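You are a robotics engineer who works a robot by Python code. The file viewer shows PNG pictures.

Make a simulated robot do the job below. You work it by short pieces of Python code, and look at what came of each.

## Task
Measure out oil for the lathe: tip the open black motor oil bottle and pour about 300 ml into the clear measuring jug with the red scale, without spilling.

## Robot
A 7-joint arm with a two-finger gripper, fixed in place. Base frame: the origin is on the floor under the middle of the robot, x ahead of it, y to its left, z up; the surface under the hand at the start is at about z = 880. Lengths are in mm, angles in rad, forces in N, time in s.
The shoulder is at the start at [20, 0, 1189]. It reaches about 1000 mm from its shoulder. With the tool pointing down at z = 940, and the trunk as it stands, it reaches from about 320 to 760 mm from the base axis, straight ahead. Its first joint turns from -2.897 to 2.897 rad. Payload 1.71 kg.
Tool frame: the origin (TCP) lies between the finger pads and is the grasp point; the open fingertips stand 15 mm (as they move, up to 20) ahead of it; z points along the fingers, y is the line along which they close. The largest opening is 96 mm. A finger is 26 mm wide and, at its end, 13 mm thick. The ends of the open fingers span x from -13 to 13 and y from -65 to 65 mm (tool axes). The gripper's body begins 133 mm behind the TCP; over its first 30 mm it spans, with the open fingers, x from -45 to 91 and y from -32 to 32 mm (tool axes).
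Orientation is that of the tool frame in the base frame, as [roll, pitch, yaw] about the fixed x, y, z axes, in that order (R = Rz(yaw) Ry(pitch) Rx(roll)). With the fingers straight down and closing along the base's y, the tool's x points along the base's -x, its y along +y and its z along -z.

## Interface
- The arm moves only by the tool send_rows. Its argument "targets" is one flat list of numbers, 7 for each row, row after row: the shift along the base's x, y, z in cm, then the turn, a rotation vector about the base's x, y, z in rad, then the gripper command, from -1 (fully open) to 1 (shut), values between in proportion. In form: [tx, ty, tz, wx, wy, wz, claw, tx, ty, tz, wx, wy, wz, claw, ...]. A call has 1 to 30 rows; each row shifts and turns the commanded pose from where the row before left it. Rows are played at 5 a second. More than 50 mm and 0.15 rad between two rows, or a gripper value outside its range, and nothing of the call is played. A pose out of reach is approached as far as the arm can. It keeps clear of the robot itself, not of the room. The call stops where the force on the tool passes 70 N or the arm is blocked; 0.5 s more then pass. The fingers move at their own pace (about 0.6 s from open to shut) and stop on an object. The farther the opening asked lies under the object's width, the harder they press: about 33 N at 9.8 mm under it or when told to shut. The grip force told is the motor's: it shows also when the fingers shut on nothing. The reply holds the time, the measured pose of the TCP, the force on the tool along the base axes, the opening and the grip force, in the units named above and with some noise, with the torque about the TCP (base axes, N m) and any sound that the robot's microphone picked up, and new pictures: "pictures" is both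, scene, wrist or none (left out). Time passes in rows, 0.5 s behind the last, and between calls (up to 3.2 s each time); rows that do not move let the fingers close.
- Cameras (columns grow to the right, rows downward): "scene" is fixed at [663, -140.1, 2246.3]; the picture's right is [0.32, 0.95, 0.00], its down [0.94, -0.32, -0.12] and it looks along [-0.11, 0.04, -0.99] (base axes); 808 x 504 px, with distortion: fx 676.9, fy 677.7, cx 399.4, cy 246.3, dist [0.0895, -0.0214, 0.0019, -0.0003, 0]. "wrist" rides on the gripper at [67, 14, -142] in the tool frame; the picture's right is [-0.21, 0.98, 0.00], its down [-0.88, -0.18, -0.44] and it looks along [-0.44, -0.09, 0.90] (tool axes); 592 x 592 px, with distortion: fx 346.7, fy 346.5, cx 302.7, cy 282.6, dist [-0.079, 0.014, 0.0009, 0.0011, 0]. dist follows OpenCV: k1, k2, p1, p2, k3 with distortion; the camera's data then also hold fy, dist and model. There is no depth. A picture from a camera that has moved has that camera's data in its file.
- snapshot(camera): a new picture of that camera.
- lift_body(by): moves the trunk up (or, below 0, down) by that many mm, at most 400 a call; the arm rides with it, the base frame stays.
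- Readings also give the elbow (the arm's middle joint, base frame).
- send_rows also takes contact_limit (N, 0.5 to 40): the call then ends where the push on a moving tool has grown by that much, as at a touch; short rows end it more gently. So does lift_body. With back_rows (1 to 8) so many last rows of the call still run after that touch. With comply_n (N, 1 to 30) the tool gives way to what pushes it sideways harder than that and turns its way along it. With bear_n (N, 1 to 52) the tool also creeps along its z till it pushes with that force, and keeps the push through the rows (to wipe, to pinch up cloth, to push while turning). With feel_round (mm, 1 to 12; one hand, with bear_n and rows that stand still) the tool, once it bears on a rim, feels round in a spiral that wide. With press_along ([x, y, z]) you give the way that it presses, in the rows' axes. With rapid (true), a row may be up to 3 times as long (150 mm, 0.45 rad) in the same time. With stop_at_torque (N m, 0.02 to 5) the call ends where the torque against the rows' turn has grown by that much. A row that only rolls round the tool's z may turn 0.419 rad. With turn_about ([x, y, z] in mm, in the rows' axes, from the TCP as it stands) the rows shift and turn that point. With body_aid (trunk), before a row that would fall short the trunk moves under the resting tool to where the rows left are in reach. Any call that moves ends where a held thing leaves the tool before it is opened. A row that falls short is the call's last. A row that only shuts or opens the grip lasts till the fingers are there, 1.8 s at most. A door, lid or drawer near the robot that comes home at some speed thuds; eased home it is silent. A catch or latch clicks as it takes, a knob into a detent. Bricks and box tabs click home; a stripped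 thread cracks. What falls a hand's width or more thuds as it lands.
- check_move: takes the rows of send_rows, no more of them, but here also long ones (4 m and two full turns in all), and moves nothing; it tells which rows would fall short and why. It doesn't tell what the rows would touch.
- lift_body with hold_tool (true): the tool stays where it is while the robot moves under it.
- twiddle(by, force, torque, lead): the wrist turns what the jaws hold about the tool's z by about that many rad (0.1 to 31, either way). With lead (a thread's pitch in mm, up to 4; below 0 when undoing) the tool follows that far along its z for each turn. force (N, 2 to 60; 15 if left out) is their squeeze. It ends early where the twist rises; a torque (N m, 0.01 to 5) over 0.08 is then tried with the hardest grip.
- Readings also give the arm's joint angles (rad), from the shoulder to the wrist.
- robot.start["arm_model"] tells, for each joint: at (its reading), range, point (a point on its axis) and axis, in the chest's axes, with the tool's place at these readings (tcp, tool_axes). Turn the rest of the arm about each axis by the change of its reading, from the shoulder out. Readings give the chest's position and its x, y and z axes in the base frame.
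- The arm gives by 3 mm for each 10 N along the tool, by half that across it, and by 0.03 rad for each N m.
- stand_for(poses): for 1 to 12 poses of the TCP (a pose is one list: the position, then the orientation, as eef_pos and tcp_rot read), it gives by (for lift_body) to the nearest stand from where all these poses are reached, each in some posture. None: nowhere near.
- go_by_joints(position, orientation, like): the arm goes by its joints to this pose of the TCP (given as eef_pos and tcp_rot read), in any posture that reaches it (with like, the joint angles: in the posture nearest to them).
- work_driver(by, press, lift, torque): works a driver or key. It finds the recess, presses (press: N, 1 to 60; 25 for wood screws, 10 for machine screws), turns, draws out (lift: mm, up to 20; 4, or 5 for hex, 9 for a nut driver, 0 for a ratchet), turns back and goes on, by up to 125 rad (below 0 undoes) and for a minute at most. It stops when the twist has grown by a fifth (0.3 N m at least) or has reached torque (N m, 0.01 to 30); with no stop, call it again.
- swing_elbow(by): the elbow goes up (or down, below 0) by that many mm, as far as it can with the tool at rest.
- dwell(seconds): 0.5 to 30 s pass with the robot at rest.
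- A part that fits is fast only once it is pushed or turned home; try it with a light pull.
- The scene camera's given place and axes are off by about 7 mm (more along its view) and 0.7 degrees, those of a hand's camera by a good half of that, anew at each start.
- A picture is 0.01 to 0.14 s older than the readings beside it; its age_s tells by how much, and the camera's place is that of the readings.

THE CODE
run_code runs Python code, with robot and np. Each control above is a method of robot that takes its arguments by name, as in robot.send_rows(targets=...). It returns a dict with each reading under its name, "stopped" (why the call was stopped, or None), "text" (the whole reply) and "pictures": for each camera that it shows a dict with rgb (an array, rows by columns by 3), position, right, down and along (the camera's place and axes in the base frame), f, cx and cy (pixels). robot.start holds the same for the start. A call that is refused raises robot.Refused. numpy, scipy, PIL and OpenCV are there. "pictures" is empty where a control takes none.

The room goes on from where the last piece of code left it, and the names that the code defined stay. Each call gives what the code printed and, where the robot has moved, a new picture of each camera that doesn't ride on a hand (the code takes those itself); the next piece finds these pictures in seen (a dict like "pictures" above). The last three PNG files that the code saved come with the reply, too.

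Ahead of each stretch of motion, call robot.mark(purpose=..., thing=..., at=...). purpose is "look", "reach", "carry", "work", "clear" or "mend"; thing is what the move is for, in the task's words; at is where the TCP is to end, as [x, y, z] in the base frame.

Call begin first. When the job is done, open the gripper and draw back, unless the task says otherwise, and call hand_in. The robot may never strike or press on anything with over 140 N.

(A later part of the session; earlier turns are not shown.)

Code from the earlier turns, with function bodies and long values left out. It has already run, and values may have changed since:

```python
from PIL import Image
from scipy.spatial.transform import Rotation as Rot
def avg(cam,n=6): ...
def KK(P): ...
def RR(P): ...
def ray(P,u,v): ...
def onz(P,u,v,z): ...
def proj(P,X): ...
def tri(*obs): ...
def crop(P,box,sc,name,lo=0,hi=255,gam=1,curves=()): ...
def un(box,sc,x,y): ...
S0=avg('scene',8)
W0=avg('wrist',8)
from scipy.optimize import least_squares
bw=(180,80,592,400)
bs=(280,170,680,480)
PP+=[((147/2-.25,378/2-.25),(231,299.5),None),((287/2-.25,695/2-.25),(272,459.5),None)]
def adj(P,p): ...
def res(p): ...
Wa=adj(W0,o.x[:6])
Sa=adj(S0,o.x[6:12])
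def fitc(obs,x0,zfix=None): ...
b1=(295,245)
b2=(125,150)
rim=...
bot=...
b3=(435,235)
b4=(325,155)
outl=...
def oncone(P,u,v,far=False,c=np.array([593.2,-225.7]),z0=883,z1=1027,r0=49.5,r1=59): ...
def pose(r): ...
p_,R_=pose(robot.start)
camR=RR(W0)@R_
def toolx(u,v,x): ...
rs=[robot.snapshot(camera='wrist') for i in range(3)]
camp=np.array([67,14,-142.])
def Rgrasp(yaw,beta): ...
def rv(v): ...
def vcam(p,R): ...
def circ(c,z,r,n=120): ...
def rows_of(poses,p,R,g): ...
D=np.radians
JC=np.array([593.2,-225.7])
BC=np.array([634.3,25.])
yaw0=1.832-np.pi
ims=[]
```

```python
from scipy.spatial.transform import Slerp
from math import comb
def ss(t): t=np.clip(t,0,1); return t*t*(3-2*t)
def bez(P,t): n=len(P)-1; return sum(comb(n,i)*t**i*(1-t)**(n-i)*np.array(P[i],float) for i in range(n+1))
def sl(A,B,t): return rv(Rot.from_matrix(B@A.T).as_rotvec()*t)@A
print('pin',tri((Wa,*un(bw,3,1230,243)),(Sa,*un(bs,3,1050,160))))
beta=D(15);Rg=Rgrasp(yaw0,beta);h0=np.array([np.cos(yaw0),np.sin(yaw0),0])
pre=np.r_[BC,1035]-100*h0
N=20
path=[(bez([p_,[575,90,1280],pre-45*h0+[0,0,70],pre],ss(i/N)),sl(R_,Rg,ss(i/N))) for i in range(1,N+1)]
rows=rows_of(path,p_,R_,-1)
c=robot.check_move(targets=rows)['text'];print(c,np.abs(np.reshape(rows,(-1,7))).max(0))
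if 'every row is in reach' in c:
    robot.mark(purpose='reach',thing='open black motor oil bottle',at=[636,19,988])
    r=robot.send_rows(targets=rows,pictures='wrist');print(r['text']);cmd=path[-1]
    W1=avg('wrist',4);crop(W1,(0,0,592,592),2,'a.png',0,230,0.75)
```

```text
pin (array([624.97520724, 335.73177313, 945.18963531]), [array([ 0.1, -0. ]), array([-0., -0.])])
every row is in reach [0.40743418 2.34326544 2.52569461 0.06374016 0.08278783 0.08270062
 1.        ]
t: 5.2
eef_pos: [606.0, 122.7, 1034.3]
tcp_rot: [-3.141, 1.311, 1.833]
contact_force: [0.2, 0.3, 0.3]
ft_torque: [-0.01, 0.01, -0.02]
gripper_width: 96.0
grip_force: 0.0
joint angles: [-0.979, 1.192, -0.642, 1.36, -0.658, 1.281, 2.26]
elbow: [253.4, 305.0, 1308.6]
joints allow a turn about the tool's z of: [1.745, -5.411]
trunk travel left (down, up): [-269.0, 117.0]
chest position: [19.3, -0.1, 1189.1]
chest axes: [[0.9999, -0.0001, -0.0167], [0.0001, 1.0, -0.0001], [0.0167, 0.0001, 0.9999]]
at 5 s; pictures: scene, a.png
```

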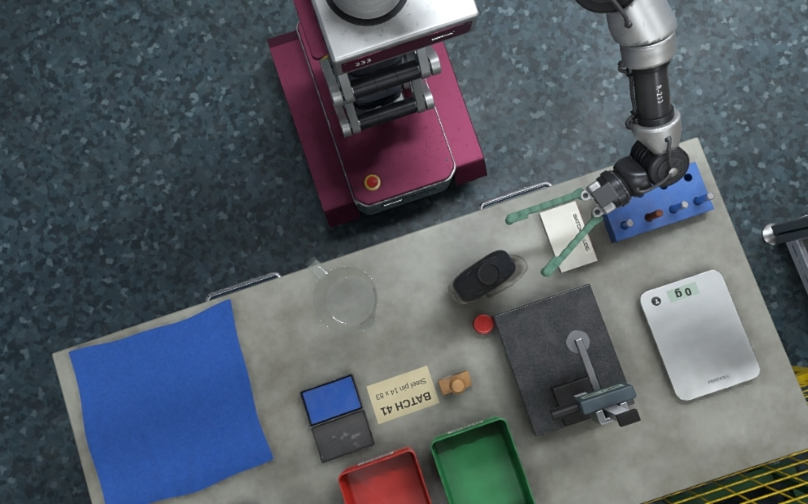

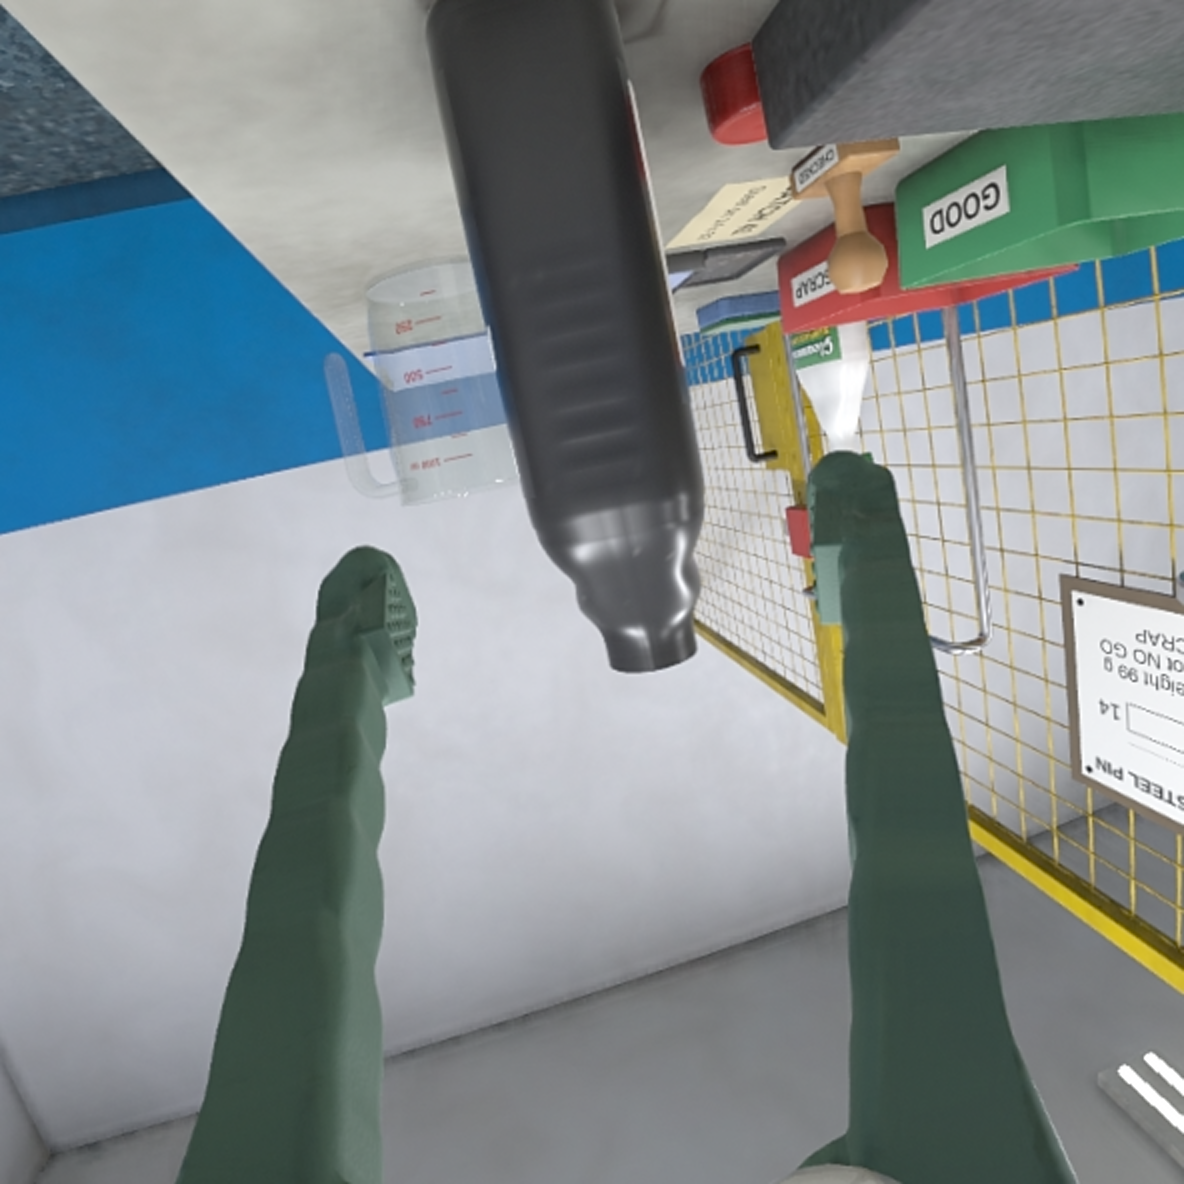

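```python
W1=avg('wrist',8);S1=avg('scene',8)
n0=np.array([-h0[1],h0[0],0]);t=np.linspace(0,2*np.pi,150)
def sect(a=58,b=27.7): return np.outer(a*np.sign(np.cos(t))*abs(np.cos(t))**.5,h0)+np.outer(b*np.sign(np.sin(t))*abs(np.sin(t))**.5,n0)
cs=[(circ(JC,1027,59),(0,0,255)),(circ(JC,883,49.5),(0,0,255)),(circ(BC,1089,18.3),(255,0,0))]+[(sect()+np.r_[BC,z],(0,255,0)) for z in (883,930,985,1030)]
crop(W1,(140,0,400,350),3,'a.png',0,230,0.75,curves=cs)
crop(W1,(155,120,275,260),8,'b.png',40,210,1)
Image.open('b.png').rotate(180).save('b.png')
p1,R1=pose(r)
crop(S1,(430,150,700,340),5,'c.png',curves=[(np.linspace(p1-150*R1[:,2],p1+170*R1[:,2],80),(255,0,0)),(np.linspace(p1-48*R1[:,1],p1+48*R1[:,1],30),(255,255,0))])
print(W1['position'],p1+R1@camp)
```

```text
[ 580.   274.7 1006. ] [ 579.57097797  275.51020416 1006.02371492]
at 5 s; pictures: a.png, b.png, c.png
```

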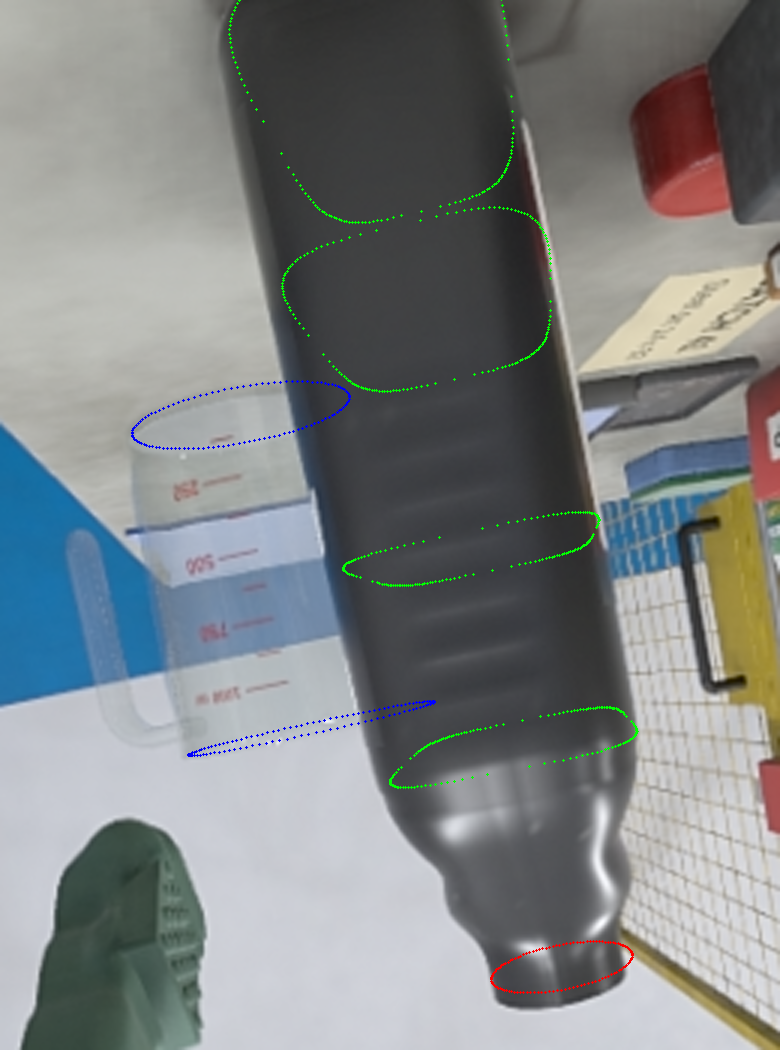

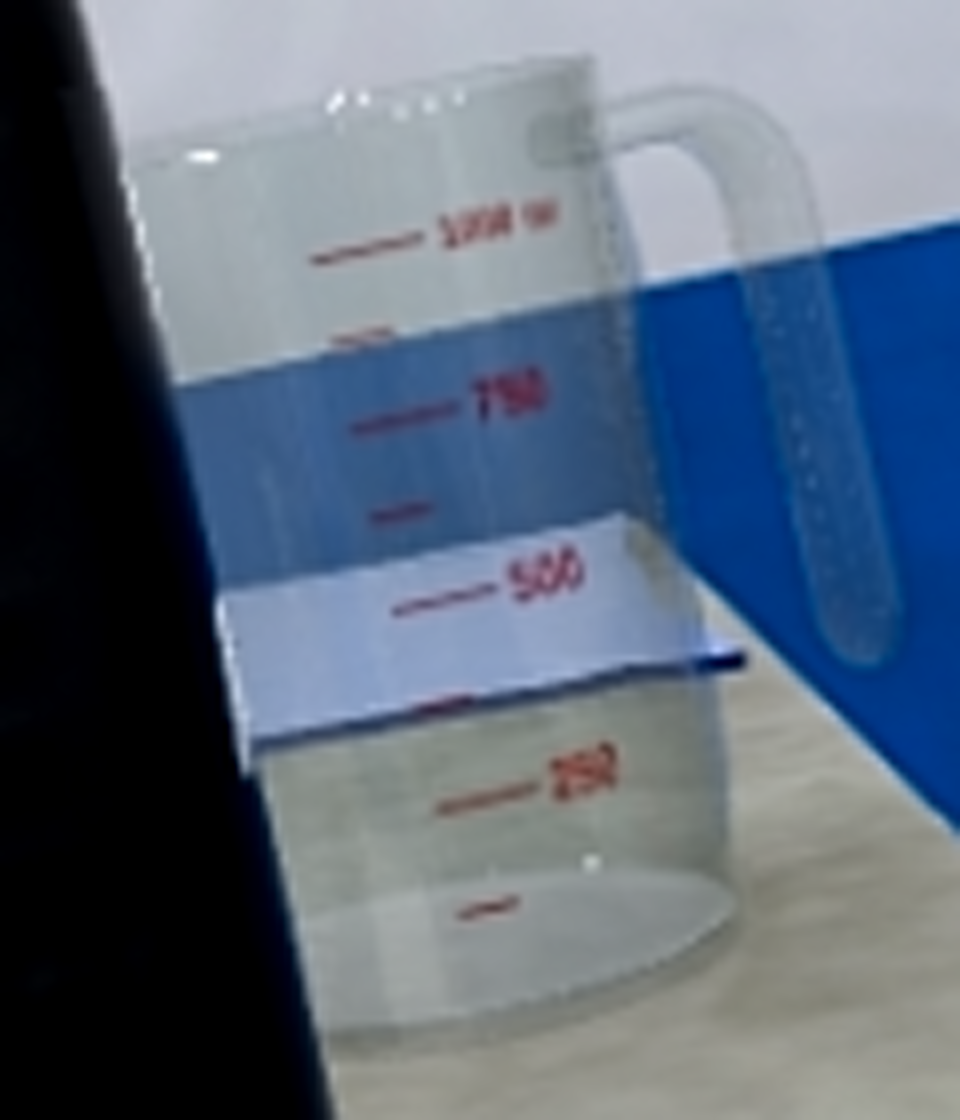

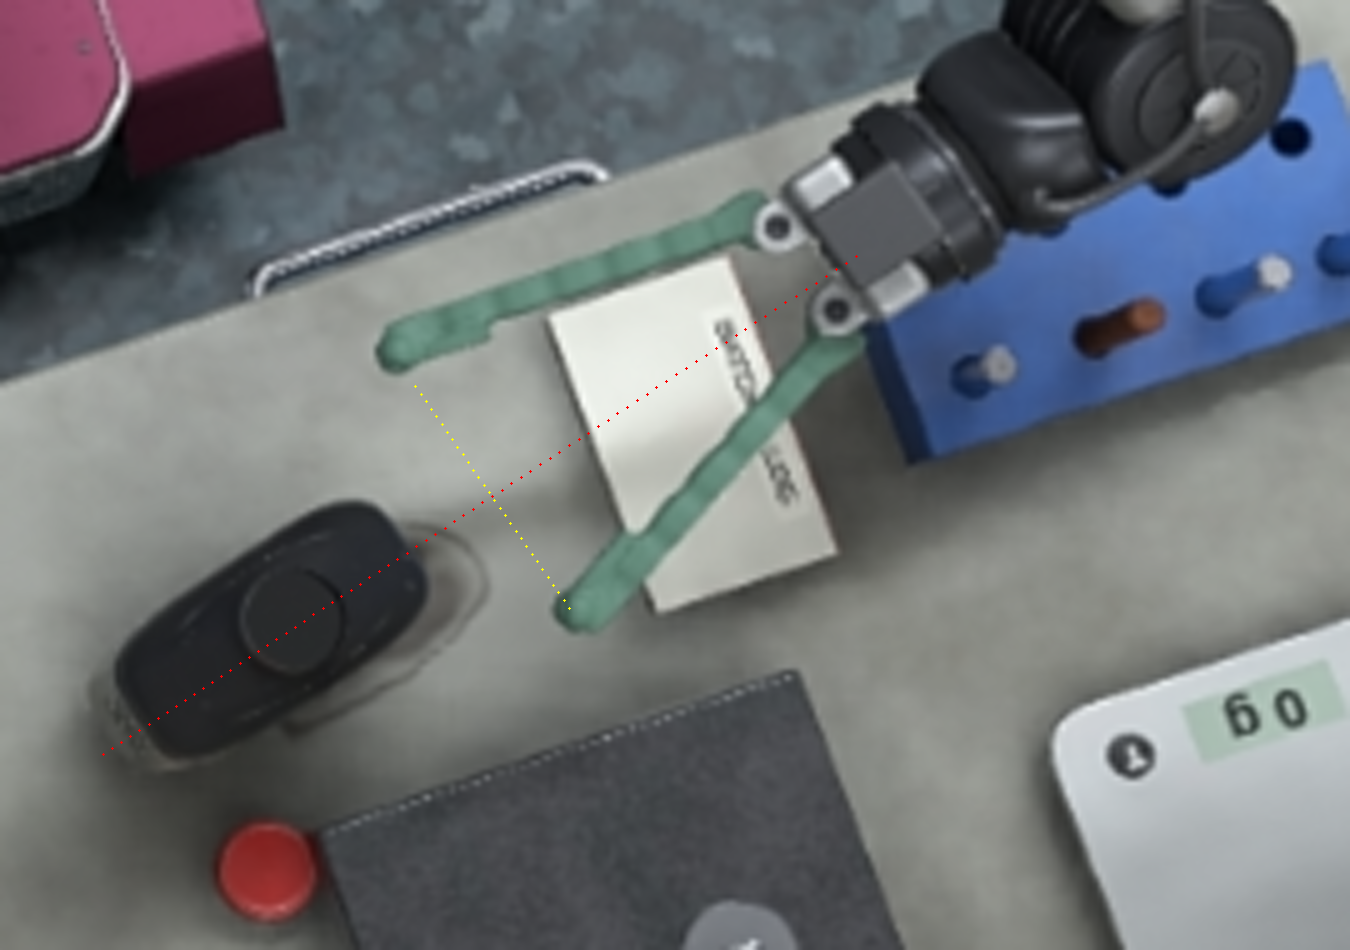

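```python
def adjw(P,w):
    R=RR(P).T@camR   # tool rotation
    return adj(P,np.r_[R@w[:3],R@w[3:6]])
hv=lambda u,v:(u/2-.25,v/2-.25)
b5=(430,150);b6=(140,0)
obs=[[('W0',a),('S',b)] for a,b,z in PP]
obs[1].append(('W1',hv(722,184)));obs[0].append(('W1',hv(664,251)))
obs.append([('S',un(b3,10,535,392)),('W1',un(b6,3,561,984))])
obs.append([('S',un(b5,5,320,832)),('W1',hv(769,149))])
flat=[0,1,2,3]
X0=[onz(W0,*a,890) for a,b,z in PP]+[[634,25,1092],[712,30,923]]
def res(p):
    C={'W0':adjw(W0,p[:6]),'W1':adjw(W1,p[:6]),'S':adj(S0,p[6:12])}
    r=list(p[:3]/2.3)+list(p[3:6]/0.004)+list(p[6:9]/[4,4,8])+list(p[9:12]/0.007)
    for i,ob in enumerate(obs):
        X=p[12+3*i:15+3*i]
        for k,uv in ob: r+=list((proj(C[k],X)[0]-uv)/(.9 if k=='W1' else .5))
        if i in flat: r.append((X[2]-p[-1])/.3)
    mid=un(b5,5,(393+574)/2,(354+611)/2)
    e=onz(C['S'],*mid,p1[2]+5)-p1; r+=[e@R1[:,1]/.7,(e@h0-8)/3]
    mid=un(b5,5,(778+836)/2,(228+310)/2)
    e=onz(C['S'],*mid,p1[2]+55)-p1; r+=[e@R1[:,1]/1.]
    r.append((p[-1]-880)/4)
    return np.array(r)
o=least_squares(res,np.r_[np.zeros(12),np.concatenate(X0),880],x_scale='jac');print(o.cost,np.round(o.x[:12],4));print(np.round(o.x[-7:],1),np.round(o.fun[-12:],1))
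wadj=o.x[:6];sadj=o.x[6:12];Sa=adj(S0,sadj);Wa=adjw(W0,wadj);W1a=adjw(W1,wadj)
rim=[(Sa if P['f']>500 else Wa,uv) for P,uv in rim];bot=[(Sa if P['f']>500 else Wa,uv) for P,uv in bot]
print(fitc(rim,[590,-220,1020,58])[0],fitc(bot,[590,-220,880,50])[0])
def onpl(P,u,v,pt,n):
    d=ray(P,u,v);return P['position']+d*((pt-P['position'])@n)/(d@n)
for q in [(225,60),(512,50),(288,375),(570,330),(328,560),(598,515),(370,750),(636,730),(443,890),(632,880),(492,990),(626,975)]:
    X=onpl(W1a,*un(b6,3,*q),np.r_[BC,0]-(25 if q[1]<800 else 0)*h0,h0);print(q,round((X-np.r_[BC,0])@n0,1),round(X[2],1))
print('hand',(p1-np.r_[BC,0])@n0,(p1-np.r_[BC,0])@h0)
for q in [(489,909),(488,798),(445,704),(444,600),(401,514),(405,418),(363,338),(367,250),(345,100)]:
    print(oncone(W1a,*un((155,120),8,959-q[0],1119-q[1])))
```

```text
6.1197192718082505 [ 3.7540e-01  1.4099e+00  2.0089e+00 -3.3000e-03  4.1000e-03  2.1000e-03
  2.1492e+00 -7.6190e-01  6.9583e+00 -5.1000e-03 -4.6000e-03 -7.0000e-04]
[ 635.    25.8 1091.   711.2   33.   918.5  880.2] [ 0.2  0.3 -0.2  0.  -0.2 -0.2  0.2 -0.   0.   0.1 -0.   0.1]
[ 591.9 -224.4 1025.3   59.1] [ 592.  -224.7  880.6   49.6]
(225, 60) -27.7 875.5
(512, 50) 30.0 887.8
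(288, 375) -28.8 940.1
(570, 330) 30.9 944.3
(328, 560) -29.0 979.4
(598, 515) 29.5 982.3
(370, 750) -29.1 1021.5
(636, 730) 29.2 1028.7
(443, 890) -23.5 1061.4
(632, 880) 23.5 1067.8
(492, 990) -16.6 1089.5
(626, 975) 17.7 1091.9
hand -2.1096613229802945 -101.69429349330433
(array([ 584.8, -175.8,  899.3]), 100)
(array([ 581.2, -175.5,  915.6]), 103)
(array([ 584.4, -173.8,  930.9]), 100)
(array([ 580.9, -173.4,  946.3]), 103)
(array([ 584.3, -171.8,  960.4]), 99)
(array([ 580.4, -171.7,  974.6]), 103)
(array([ 583.9, -170.1,  987.9]), 100)
(array([ 580.2, -169.9, 1000.9]), 103)
(array([ 578.1, -168.8, 1024.3]), 105)
at 5 s; pictures: none, as the robot has not moved
```

```python
BC=np.array([635.,25.7]);JC=np.array([592.,-224.6])
pnow=np.array([606.3,122.1,1034.3])
G=np.r_[BC,980]+10*h0
N=11
path=[(bez([pnow,G-50*h0+[0,0,15],G],ss(i/N)),Rg) for i in range(1,N+1)]+[(G,Rg)]*5
g=[-1]*(N-1)+[-0.85,-0.55,-0.3,0.1,1,1]
robot.mark(purpose='reach',thing='open black motor oil bottle',at=[float(x) for x in G])
r=robot.send_rows(targets=rows_of(path,pnow,Rg,g));print(r['text']);cmd=(G,Rg);rg=r
W2=avg('wrist',4);crop(W2,(0,0,592,592),1.5,'a.png',0,230,0.75)
S2=avg('scene',4);crop(S2,(430,170,680,340),5,'c.png')
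```

```text
t: 9.3
eef_pos: [636.6, 15.7, 980.6]
tcp_rot: [-3.131, 1.309, 1.842]
contact_force: [-0.7, 0.9, 1.0]
mean force: [-1.02, -0.18, 0.61]
ft_torque: [-0.02, -0.06, 0.02]
gripper_width: 63.8
grip_force: 31.6
joint angles: [-0.853, 1.279, -0.693, 1.443, -0.707, 1.042, 2.328]
elbow: [298.9, 281.1, 1279.6]
joints allow a turn about the tool's z of: [1.745, -5.585]
trunk travel left (down, up): [-269.0, 117.0]
chest position: [19.1, -0.1, 1189.1]
chest axes: [[0.9999, -0.0001, -0.0165], [0.0001, 1.0, -0.0001], [0.0165, 0.0001, 0.9999]]
at 9 s; pictures: scene, a.png, c.png
```

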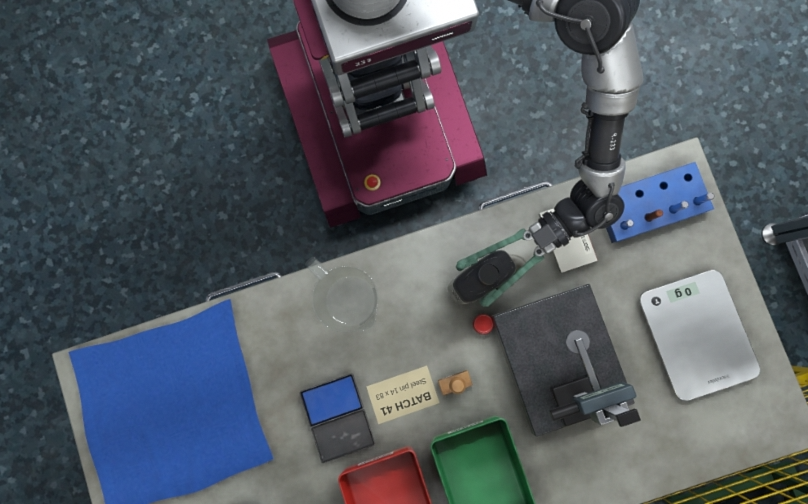

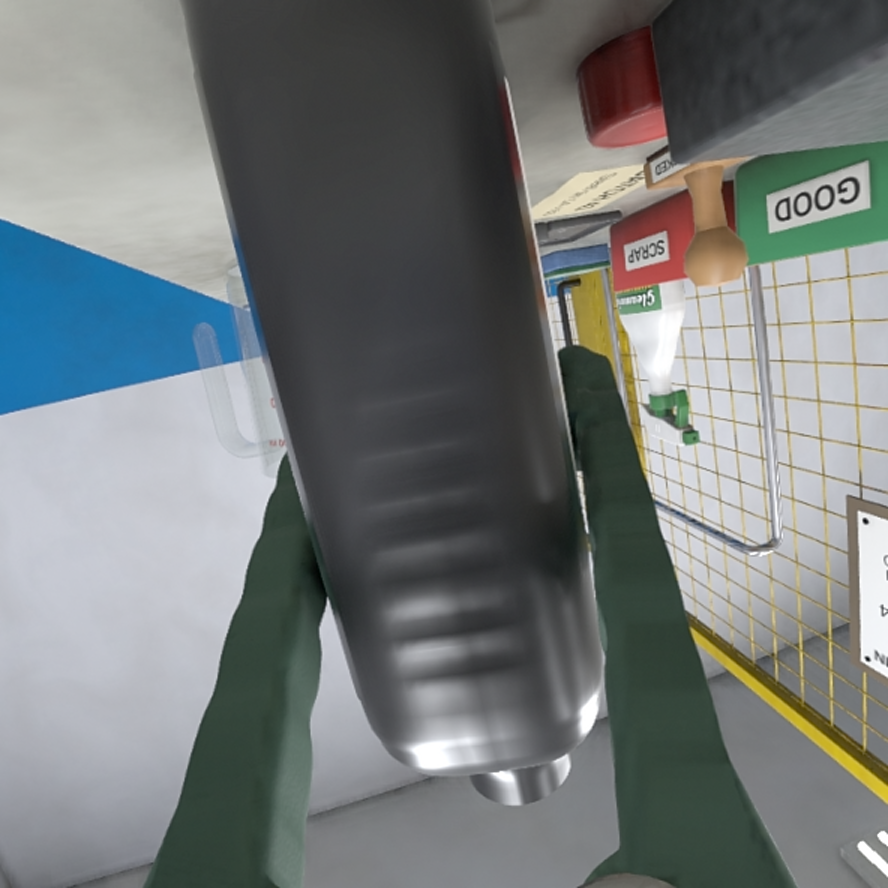

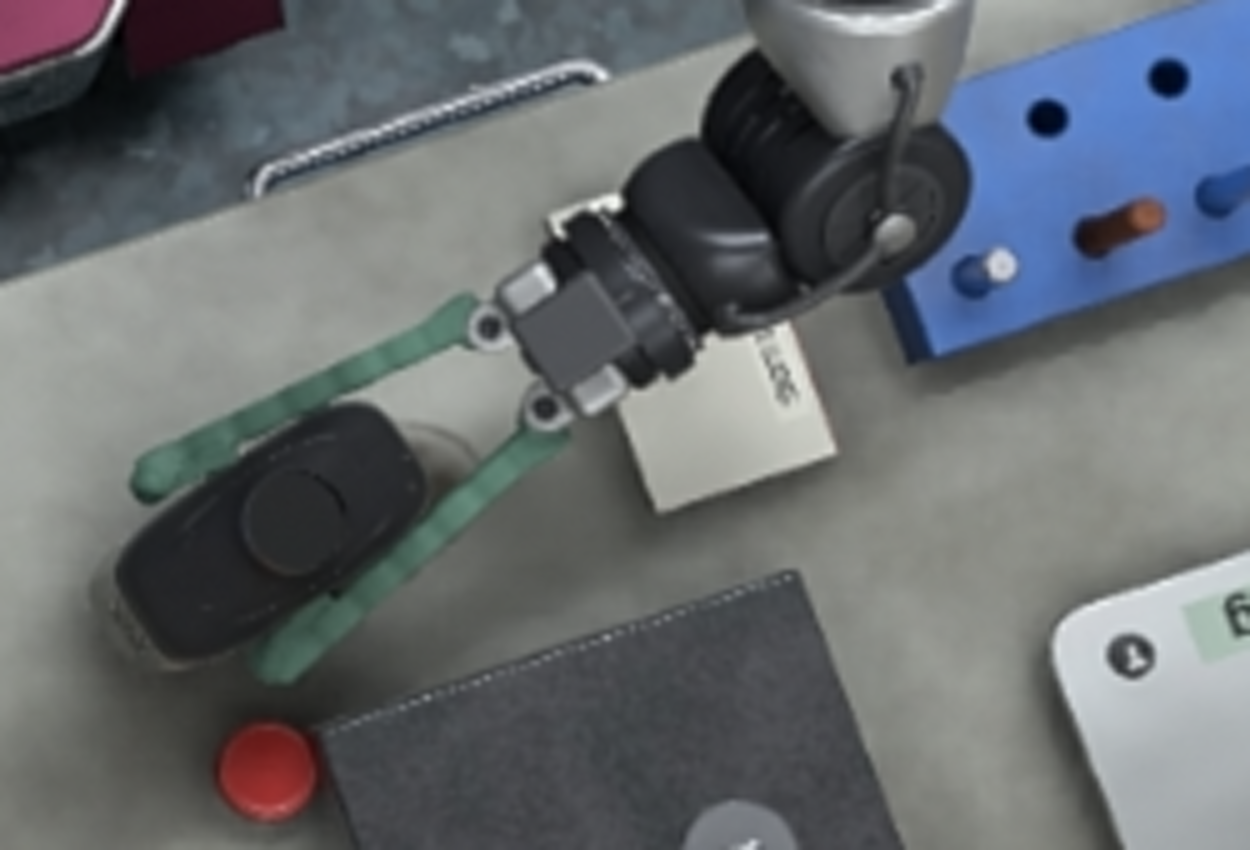

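```python
AM=robot.start['arm_model'];CP=np.array(robot.start['chest position']);CA=np.array(robot.start['chest axes']).T
def fk(q,full=False):
    R=np.eye(3);tt=np.zeros(3);ax=[];pts=[]
    for i in range(7):
        a=np.array(AM['axis'][i]);a/=np.linalg.norm(a);pt=np.array(AM['point'][i])
        ax.append(CA@R@a);pts.append(CP+CA@(R@pt+tt))
        Ri=rv(a*(q[i]-AM['at'][i]));tt=R@(pt-Ri@pt)+tt;R=R@Ri
    p=CP+CA@(R@np.array(AM['tcp'])+tt);Rt=CA@R@np.array(AM['tool_axes']).T
    return (p,Rt,np.array(ax),np.array(pts)) if full else (p,Rt)
print(fk(robot.start['joint angles'])[0],robot.start['eef_pos'],fk(rg['joint angles'])[0],rg['eef_pos'])
off=np.array(rg['eef_pos'])-fk(rg['joint angles'])[0]
def track(q,poses):
    q=np.array(q,float);out=[];lim=np.array(AM['range'])
    for P,R in poses:
        for it in range(12):
            p,Rt,ax,pts=fk(q,True);J=np.r_[np.cross(ax,p-pts).T/300,ax.T]
            e=np.r_[(P-off-p)/300,Rot.from_matrix(R@Rt.T).as_rotvec()]
            w=np.clip(np.minimum(q-lim[:,0],lim[:,1]-q)/.4,.01,1)
            q+=w*(J.T@np.linalg.solve(J*w@J.T+1e-4*np.eye(6),e))
        out.append(np.r_[q,np.linalg.svd(J)[1][-1],pts[3]+off])
    return np.array(out)
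# bottle frame: along h (long side), m (tipping side), z ; mouth centre from the TCP
def bpose(yaw,th,lip,sg=1):
    h=np.array([np.cos(yaw),np.sin(yaw),0]);m=sg*np.array([np.sin(yaw),-np.cos(yaw),0]);T=rv(sg*h*th)
    return lip-T@(np.array([0,0,110.5])+17*m-10*h),T@Rgrasp(yaw,beta)
np.set_printoptions(suppress=True,linewidth=160,precision=2)
ims=[]
for yaw,sg in [(-35,1),(-55,1),(-75,1),(-75,-1),(-100,-1),(-120,-1)]:
    m=sg*np.array([np.sin(D(yaw)),-np.cos(D(yaw)),0]);lip=np.r_[JC,1055]-15*m
    a=bpose(D(yaw),D(45),lip+[0,0,40],sg);up=G+[0,0,40]
    ps=[(up,Rg)]+[(up+(a[0]-up)*u,sl(Rg,a[1],u)) for u in np.linspace(0,1,15)[1:]]+[bpose(D(yaw),D(x),lip,sg) for x in np.linspace(50,95,10)]
    print(yaw,sg,robot.check_move(targets=rows_of(ps,G,Rg,1))['text']);print(track(rg['joint angles'],ps)[[5,10,14,19,24]])
    V=vcam(*ps[-4]);crop(V,(0,0,592,592),.7,'t.png',curves=[(circ(JC,1025,59),(0,0,255)),(circ(JC,922,52),(200,150,0)),(circ(JC,883,49),(0,0,255)),(np.linspace(lip,lip-[0,0,130],50),(255,0,0)),(np.linspace([582,-175.5,915],[582,-173.5,946],20),(255,0,255))]);ims.append(np.array(Image.open('t.png')));ims[-1][-1]=0;ims[-1][:,-1]=0
Image.fromarray(np.vstack([np.hstack(ims[:3]),np.hstack(ims[3:])])).save('t.png')
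```

```text
[ 535.57948063  -75.2342164  1314.59702781] [558.3, -75.3, 1305.8] [620.29092849  15.59891112 991.44615069] [636.6, 15.7, 980.6]
-35 1 every row is in reach
[[  -1.      1.23   -1.      1.85   -0.99    0.41    2.77    0.25  270.94  307.98 1294.03]
 [  -1.08    1.86   -1.55    2.11   -0.59   -0.54    2.98    0.32  252.69  321.32 1064.11]
 [  -0.9     2.07   -1.6     2.2    -0.1    -0.93    2.92    0.44  285.87  254.2   988.25]
 [  -0.92    1.96   -1.47    2.17    0.15   -0.91    3.05    0.43  292.52  270.47 1022.61]
 [  -0.86    1.67   -1.33    2.2     0.33   -1.03    3.06    0.41  325.21  277.73 1128.29]]
-55 1 every row is in reach
[[  -0.91    1.22   -0.9     1.72   -0.88    0.62    2.66    0.31  296.83  285.36 1296.5 ]
 [  -0.98    1.56   -1.31    1.89   -0.75   -0.      2.97    0.26  289.73  314.54 1174.98]
 [  -0.9     1.82   -1.5     1.96   -0.38   -0.36    2.99    0.36  307.25  281.36 1075.86]
 [  -0.9     1.83   -1.45    1.94    0.07   -0.35    3.      0.44  306.94  280.57 1072.93]
 [  -0.89    1.74   -1.43    1.97    0.43   -0.4     3.      0.35  313.98  284.3  1106.46]]
-75 1 every row is in reach
[[  -0.83    1.24   -0.85    1.59   -0.78    0.79    2.58    0.35  319.27  267.06 1287.2 ]
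 [  -0.79    1.36   -1.05    1.65   -0.78    0.5     2.88    0.31  338.18  259.81 1245.9 ]
 [  -0.75    1.53   -1.25    1.65   -0.56    0.26    2.98    0.32  356.51  246.11 1183.58]
 [  -0.78    1.74   -1.43    1.62    0.      0.2     3.      0.41  344.43  250.58 1105.24]
 [  -0.79    1.86   -1.62    1.65    0.5     0.21    3.01    0.33  333.87  247.93 1064.19]]
-75 -1 every row is in reach
[[  -0.81    1.13   -0.74    1.75   -0.85    0.91    2.15    0.37  314.33  254.71 1323.6 ]
 [  -0.73    1.13   -0.8     1.95   -1.03    0.76    2.05    0.34  333.93  228.85 1327.72]
 [  -0.65    1.18   -0.87    2.06   -1.21    0.64    2.02    0.27  357.53  206.03 1311.01]
 [  -0.61    1.19   -0.81    2.06   -1.21    0.79    1.64    0.32  366.35  195.57 1305.  ]
 [  -0.6     1.13   -0.81    2.06   -1.25    0.93    1.2     0.36  360.99  189.51 1326.38]]
-100 -1 every row is in reach
[[  -0.74    1.13   -0.66    1.59   -0.71    1.1     2.04    0.39  329.87  236.18 1324.31]
 [  -0.59    1.1    -0.64    1.66   -0.71    1.15    1.82    0.41  358.19  189.9  1331.91]
 [  -0.47    1.13   -0.64    1.69   -0.73    1.2     1.65    0.43  382.67  148.82 1323.64]
 [  -0.42    1.14   -0.56    1.69   -0.78    1.33    1.3     0.45  390.02  135.9  1318.47]
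 [  -0.39    1.08   -0.52    1.69   -0.88    1.48    0.88    0.46  386.63  123.39 1337.37]]
-120 -1 every row is in reach
[[  -0.68    1.15   -0.62    1.44   -0.61    1.25    1.98    0.38  345.03  221.34 1315.98]
 [  -0.49    1.16   -0.58    1.38   -0.53    1.46    1.73    0.39  383.55  160.65 1308.06]
 [  -0.33    1.22   -0.57    1.32   -0.5     1.62    1.55    0.39  411.06  106.12 1285.49]
 [  -0.29    1.23   -0.48    1.32   -0.57    1.74    1.2     0.4   415.75   93.33 1280.72]
 [  -0.26    1.19   -0.43    1.31   -0.68    1.87    0.76    0.42  413.69   82.26 1296.67]]
at 9 s; pictures: scene, t.png
```

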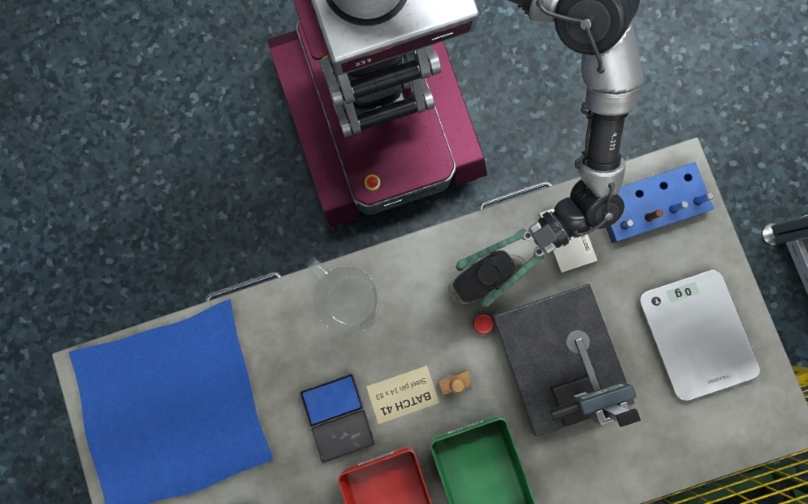

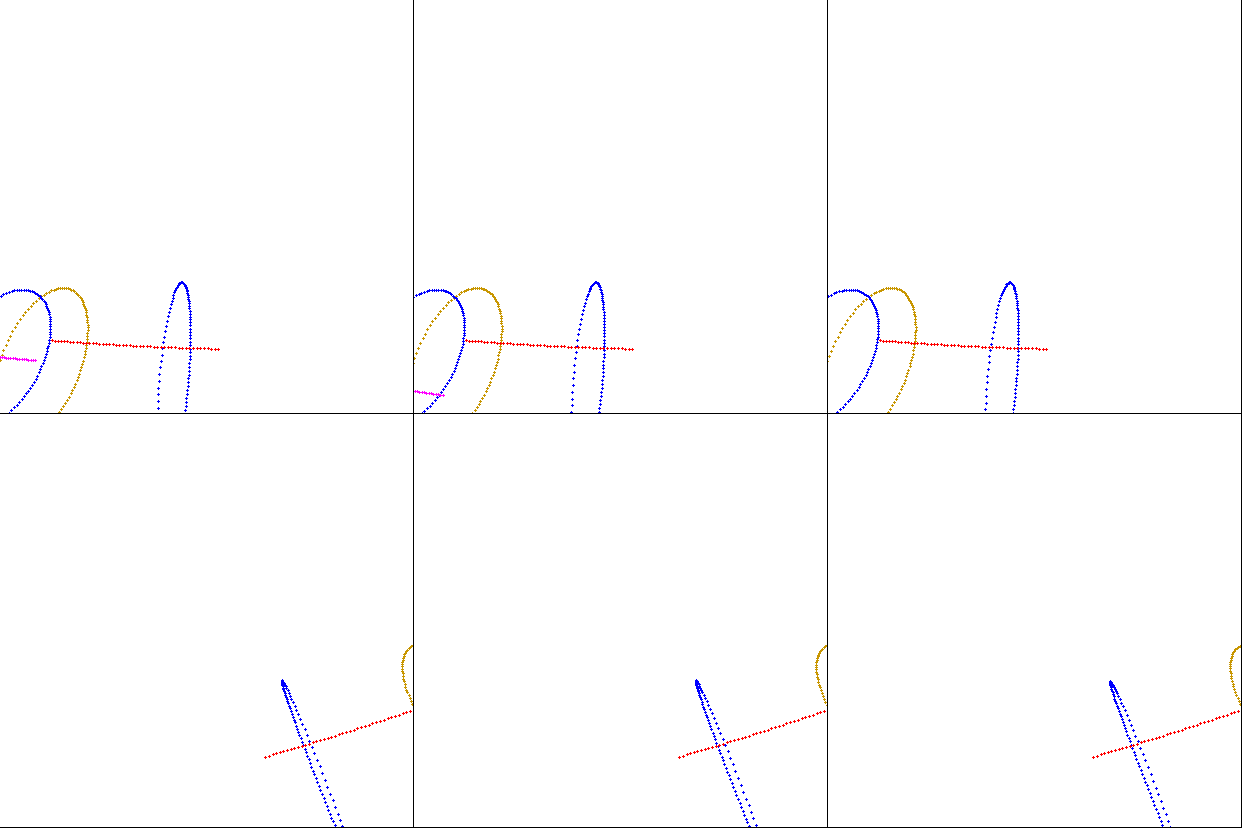

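```python
Gm=np.array([636.9,15.8,980.4])   # TCP at the grasp, as read
B0=np.r_[BC,880.]-Gm             # bottle base from the TCP, upright
prof=[(z,58,29.3) for z in np.arange(0,161,5)]+[(z,np.interp(z,[160,185,196,211],[58,38,18,18]),np.interp(z,[160,185,196,211],[29.3,24,18,18])) for z in np.arange(163,212,3)]
tt_=np.linspace(0,2*np.pi,120)
def se(a,b,n):
    rr=(abs(np.cos(tt_)/a)**n+abs(np.sin(tt_)/b)**n)**(-1/n);return np.outer(rr*np.cos(tt_),h0)+np.outer(rr*np.sin(tt_),n0)
BP=np.vstack([se(a,b,np.interp(z,[160,196],[4,2]))+B0+[0,0,z] for z,a,b in prof])
FP=np.array([Rg@[x,s*(47+0.14*z),z] for x in(-13,0,13) for s in(-1,1) for z in np.arange(-130,21,5)]+[Rg@[x,y,z] for x in(-45,0,45,91) for y in(-40,40) for z in(-133,-165)])
ha=np.array([np.cos(D(207)),np.sin(D(207))]);hb=np.array([-ha[1],ha[0]])
JP=np.vstack([circ(JC,z,np.interp(z,[880,1025.5],[50,60])) for z in np.arange(1025.5,880,-8)]+[[np.r_[JC+rr*ha+w*hb,z] for rr,z in[(65,1015),(75,1015),(85,1013),(93,1008),(100,1000),(103,985),(103,960),(100,930)] for w in(-11,0,11)]])
from scipy.spatial import cKDTree
JT=cKDTree(JP)
def tp(mu,th,lip,dyaw=0):
    m=np.array([np.cos(mu),np.sin(mu),0]);Z=rv([0,0,dyaw]);T=rv(np.cross([0,0,1],m)*th)
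    return lip-T@(Z@(B0+[0,0,211])+17*m),T@Z@Rg
def clear(p,R): 
    T=R@Rg.T;return JT.query(p+BP@T.T)[0].min(),JT.query(p+FP@T.T)[0].min()
ims=[]
for mu in (-5,-15,-25):
    m=np.array([np.cos(D(mu)),np.sin(D(mu)),0]);zs=[]
    for th in (40,50,60,70,75,80,85,90):
        z=1140
        while min(clear(*tp(D(mu),D(th),np.r_[JC,z]-22*m)))>12:z-=1
        zs.append(z)
    print(mu,zs)
    for th,z in((70,zs[3]),(82,zs[5])):
        lip=np.r_[JC,z]-22*m;P=tp(D(mu),D(th),lip);T=P[1]@Rg.T
        crop(vcam(*P),(0,0,592,592),.7,'t.png',curves=[(P[0]+BP@T.T,(90,90,90)),(P[0]+FP[:-16]@T.T,(0,150,0)),(circ(JC,1025,59),(0,0,255)),(circ(JC,922,52),(200,150,0)),(circ(JC,883,49),(0,0,255)),(np.linspace(lip,np.r_[lip[:2],922],50),(255,0,0)),(np.linspace([582,-175.5,915],[582,-173.5,946],20),(255,0,255))]);ims.append(np.array(Image.open('t.png')));ims[-1][-1]=0;ims[-1][:,-1]=0
    print(P[0],track(rg['joint angles'],[(G+(P[0]-G)*u,sl(Rg,P[1],u)) for u in np.linspace(0,1,15)])[-1])
Image.fromarray(np.vstack([np.hstack(ims[::2]),np.hstack(ims[1::2])])).save('t.png')
```

```text
-5 [1140, 1105, 1085, 1072, 1067, 1062, 1057, 1053]
[ 458.16 -222.62 1060.71] [  -0.38    0.85   -0.51    1.9    -0.87    1.11    0.99    0.43  344.17  103.08 1419.07]
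-15 [1140, 1105, 1090, 1079, 1073, 1067, 1062, 1057]
[ 460.92 -198.87 1064.09] [  -0.27    0.78   -0.4     1.78   -0.69    1.22    0.86    0.44  337.5    68.83 1438.97]
-25 [1140, 1113, 1097, 1086, 1080, 1074, 1068, 1062]
[ 467.95 -175.77 1069.59] [  -0.17    0.74   -0.31    1.67   -0.52    1.3     0.79    0.45  331.85   39.03 1451.35]
at 9 s; pictures: t.png
```

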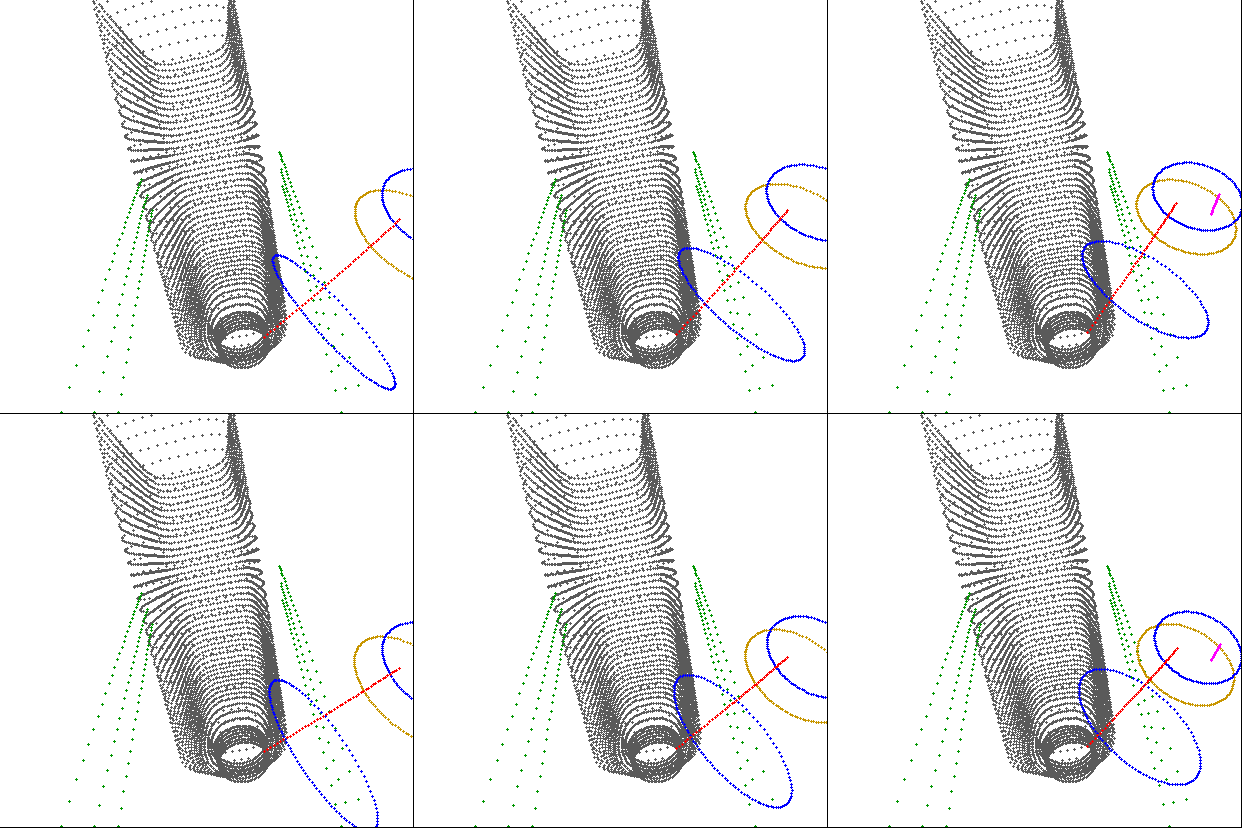

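```python
up=G+[-3,0,50]
N=7
path=[(bez([G,G+[0,0,25],up],ss(i/N)),Rg) for i in range(1,N+1)]+[(up,Rg)]*3
robot.mark(purpose='carry',thing='open black motor oil bottle',at=[478,-180,1035])
r=robot.send_rows(targets=rows_of(path,*cmd,1));print(r['text']);cmd=path[-1];print(r.keys())
W3=avg('wrist',4)
a=np.dstack([W2['rgb'].mean(2),W3['rgb'].mean(2),W3['rgb'].mean(2)]);Image.fromarray(((a/255)**.7*255).astype(np.uint8)).resize((888,888)).save('a.png')
```

```text
t: 11.4
eef_pos: [633.8, 17.4, 1029.6]
tcp_rot: [-3.122, 1.309, 1.85]
contact_force: [-0.6, 0.1, -8.6]
mean force: [0.1, -0.07, -7.7]
ft_torque: [-0.06, -0.01, 0.0]
gripper_width: 63.8
grip_force: 31.5
joint angles: [-0.88, 1.185, -0.724, 1.497, -0.724, 1.052, 2.279]
elbow: [283.2, 277.4, 1313.8]
joints allow a turn about the tool's z of: [1.745, -5.411]
trunk travel left (down, up): [-269.0, 117.0]
chest position: [20.4, -0.2, 1189.0]
chest axes: [[0.9999, -0.0001, -0.0172], [0.0001, 1.0, 0.0], [0.0172, 0.0, 0.9999]]
dict_keys(['stopped', 'text', 't', 'eef_pos', 'tcp_rot', 'contact_force', 'mean force', 'ft_torque', 'gripper_width', 'grip_force', 'joint angles', 'elbow', "joints allow a turn about the tool's z of", 'trunk travel left (down, up)', 'chest position', 'chest axes', 'pictures'])
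at 11 s; pictures: scene, a.png
```

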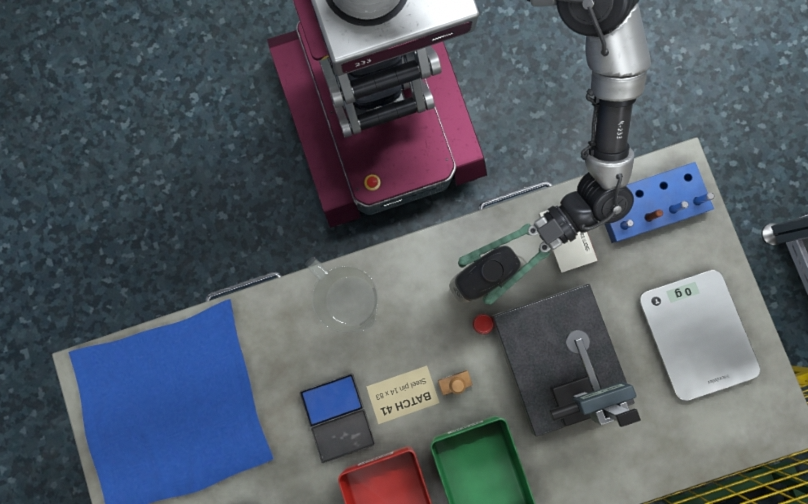

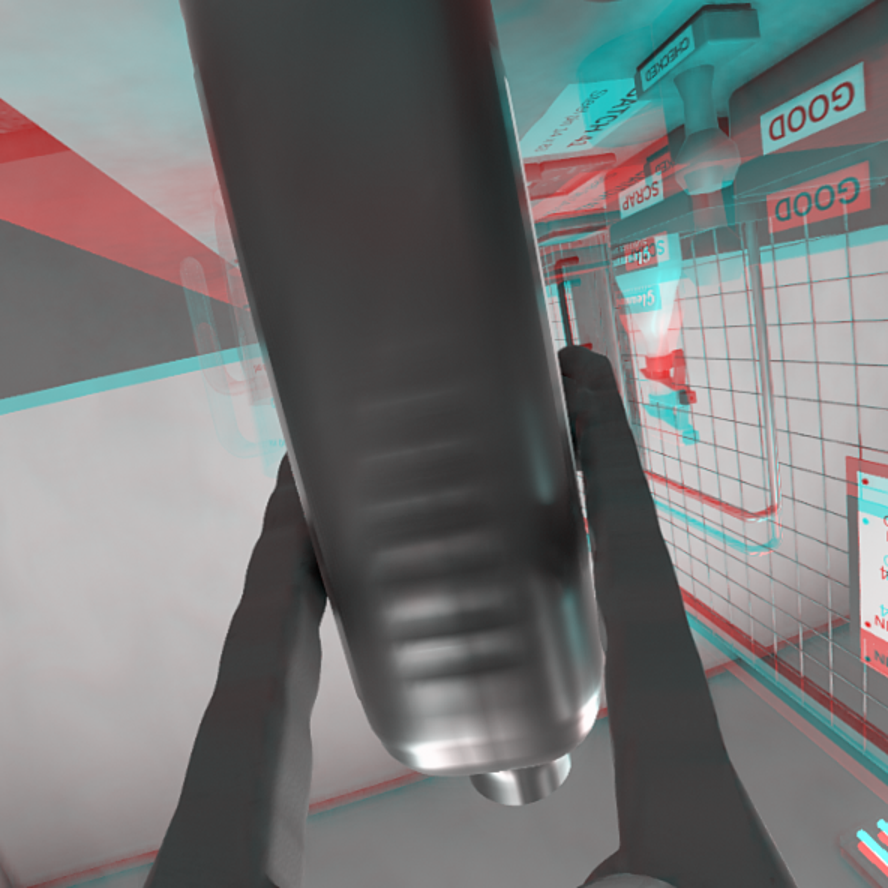

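```python
mu=D(-23);mm=np.array([np.cos(mu),np.sin(mu),0])
def vox(zs,As,Bs):
    u,v,z=np.meshgrid(np.arange(-59,60,1.5),np.arange(-30,30,1.),np.arange(3,211,1.5),indexing='ij')
    a=np.interp(z,zs,As)-1.2;b=np.interp(z,zs,Bs)-1.2;n=np.interp(z,[160,196],[4,2])
    k=abs(u/a)**n+abs(v/b)**n<1
    return u[k]*(h0@mm)+v[k]*(n0@mm)-17,z[k]-211
for prm in [([160,185,196,211],[58,38,18,18],[29.3,24,18,18]),([148,160,170,184,195,211],[58,52,42,30,18,18],[29.3,27,23,23,18,18])]:
    s_,z_=vox(*prm);print([(th,int((z_*np.cos(D(th))-s_*np.sin(D(th))<0).sum()*2.25/1000)) for th in (0,30,40,50,55,60,65,70,72,74,76,78,80,82,85)])
from scipy.interpolate import PchipInterpolator as PC
fz=PC([30,40,50,60,70,75,80,90],[1128,1115,1101,1089,1079,1074,1069,1059]);fd=PC([30,40,50,60,90],[52,36,25,21,20])
def PT(th): return tp(mu,D(th),np.r_[JC,fz(th)]-fd(th)*mm)
for th in range(30,91,5): print(th,PT(th)[0],np.array(clear(*PT(th))),round((PT(th)[0]+BP@(PT(th)[1]@Rg.T).T)[:,2].min()))
E=PT(45);N=24
def carry(u): 
    return bez([up,[560,-10,1045],[470,-110,1045],E[0]],u),sl(Rg,E[1],u**1.6)
path=[carry(ss(i/N)) for i in range(1,N+1)]
print(np.round([min(clear(*P)) for P in path]))
print(robot.check_move(targets=rows_of(path+[PT(x) for x in (55,65,75,85,90)],*cmd,1))['text'])
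```

```text
[(0, 1078), (30, 1069), (40, 1054), (50, 1022), (55, 998), (60, 965), (65, 918), (70, 849), (72, 810), (74, 763), (76, 709), (78, 650), (80, 586), (82, 521), (85, 423)]
[(0, 1038), (30, 1029), (40, 1021), (50, 996), (55, 974), (60, 943), (65, 898), (70, 830), (72, 792), (74, 746), (76, 692), (78, 633), (80, 570), (82, 506), (85, 408)]
30 [ 480.89 -186.53 1037.91] [15.16  8.15] 929
35 [ 481.88 -186.95 1037.55] [12.29 10.04] 930
40 [ 482.12 -187.05 1037.59] [ 9.99 11.59] 932
45 [ 482.08 -187.04 1037.77] [ 7.51 14.85] 936
50 [ 480.99 -186.57 1038.63] [ 5.87 19.  ] 940
55 [ 478.74 -185.62 1040.63] [ 5.39 24.68] 947
60 [ 475.99 -184.45 1043.56] [ 5.39 31.23] 955
65 [ 473.   -183.18 1047.46] [ 5.82 38.3 ] 965
70 [ 470.68 -182.2  1051.87] [ 5.92 44.55] 976
75 [ 469.06 -181.51 1056.37] [ 6.73 49.37] 988
80 [ 468.15 -181.12 1061.  ] [ 7.9  53.27] 1000
85 [ 467.96 -181.04 1065.7 ] [ 8.51 56.6 ] 1013
90 [ 468.51 -181.28 1070.38] [ 8.7  59.44] 1026
[135. 133. 130. 126. 121. 115. 107. 100.  91.  83.  73.  64.  55.  47.  39.  33.  27.  22.  18.  14.  12.   9.   8.   8.]
every row is in reach
at 11 s; pictures: scene
```

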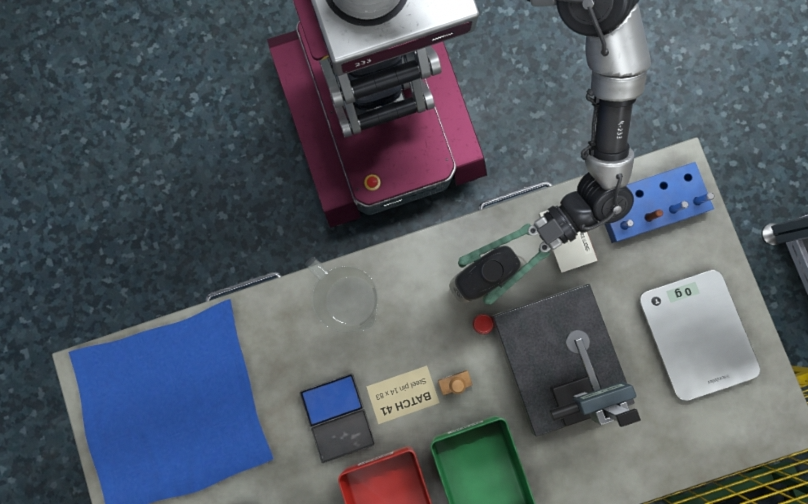

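```python
fz=PC([30,40,50,60,70,75,80,90],[1152,1138,1122,1105,1088,1080,1073,1062]);fd=PC([30,40,50,60,70,90],[60,44,31,23,20,20])
print([(th,round(min(clear(*PT(th))))) for th in range(50,91,5)])
E=PT(55);N=25
def carry(u): 
    return bez([up,[565,-10,1058],[470,-105,1060],E[0]],u),sl(Rg,E[1],u**1.8)
path=[carry(ss(i/N)) for i in range(1,N+1)]
cl=[min(clear(*P)) for P in path];print(np.round(cl))
assert min(cl)>12
robot.mark(purpose='carry',thing='open black motor oil bottle',at=[float(x) for x in E[0]])
r=robot.send_rows(targets=rows_of(path,*cmd,1));cmd=path[-1];print(r['text'],E[0])
r=robot.dwell(seconds=2);F0=r['mean force'];print(F0,r['ft_torque'],r['eef_pos'])
def tilt(r): return np.degrees(np.arccos((pose(r)[1]@Rg.T)[2,2]))
def lipof(r): p,R=pose(r);return p+R@Rg.T@(B0+[0,0,211]+17*mm)
print(tilt(r),lipof(r))
W4=avg('wrist',6);S4=avg('scene',8);lip=lipof(r)
cs=[(circ(JC,1025,59),(0,0,255)),(circ(JC,881,49.6),(0,0,255)),(np.linspace(lip,np.r_[lip[:2],883],40),(255,0,0))]
crop(adjw(W4,wadj),(0,0,592,592),2,'a.png',0,230,0.75,curves=cs)
crop(adj(S4,sadj),(280,180,440,350),6,'c.png',0,200,.8,curves=cs)
```

```text
[(50, 23), (55, 23), (60, 20), (65, 17), (70, 14), (75, 11), (80, 11), (85, 11), (90, 11)]
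[135. 134. 131. 127. 122. 117. 110. 103.  95.  88.  80.  72.  64.  57.  51.  46.  41.  37.  34.  31.  28.  26.  24.  23.  23.]
t: 16.9
eef_pos: [475.0, -182.5, 1059.8]
tcp_rot: [-2.348, 0.437, 2.517]
contact_force: [0.1, -0.1, -7.7]
ft_torque: [-0.11, -0.17, 0.03]
gripper_width: 63.8
grip_force: 31.4
joint angles: [-0.415, 0.684, -0.529, 1.951, -0.71, 0.899, 1.323]
elbow: [283.3, 97.1, 1480.4]
joints allow a turn about the tool's z of: [3.316, -4.538]
trunk travel left (down, up): [-269.0, 117.0]
chest position: [20.2, -0.4, 1189.0]
chest axes: [[0.9999, -0.0001, -0.017], [0.0001, 1.0, 0.0002], [0.017, -0.0002, 0.9999]] [ 475.11 -184.08 1059.45]
[0.07, 0.11, -7.63] [-0.11, -0.17, -0.03] [475.0, -182.2, 1059.9]
55.02267866687721 [ 567.82 -212.08 1113.98]
at 19 s; pictures: scene, a.png, c.png
```

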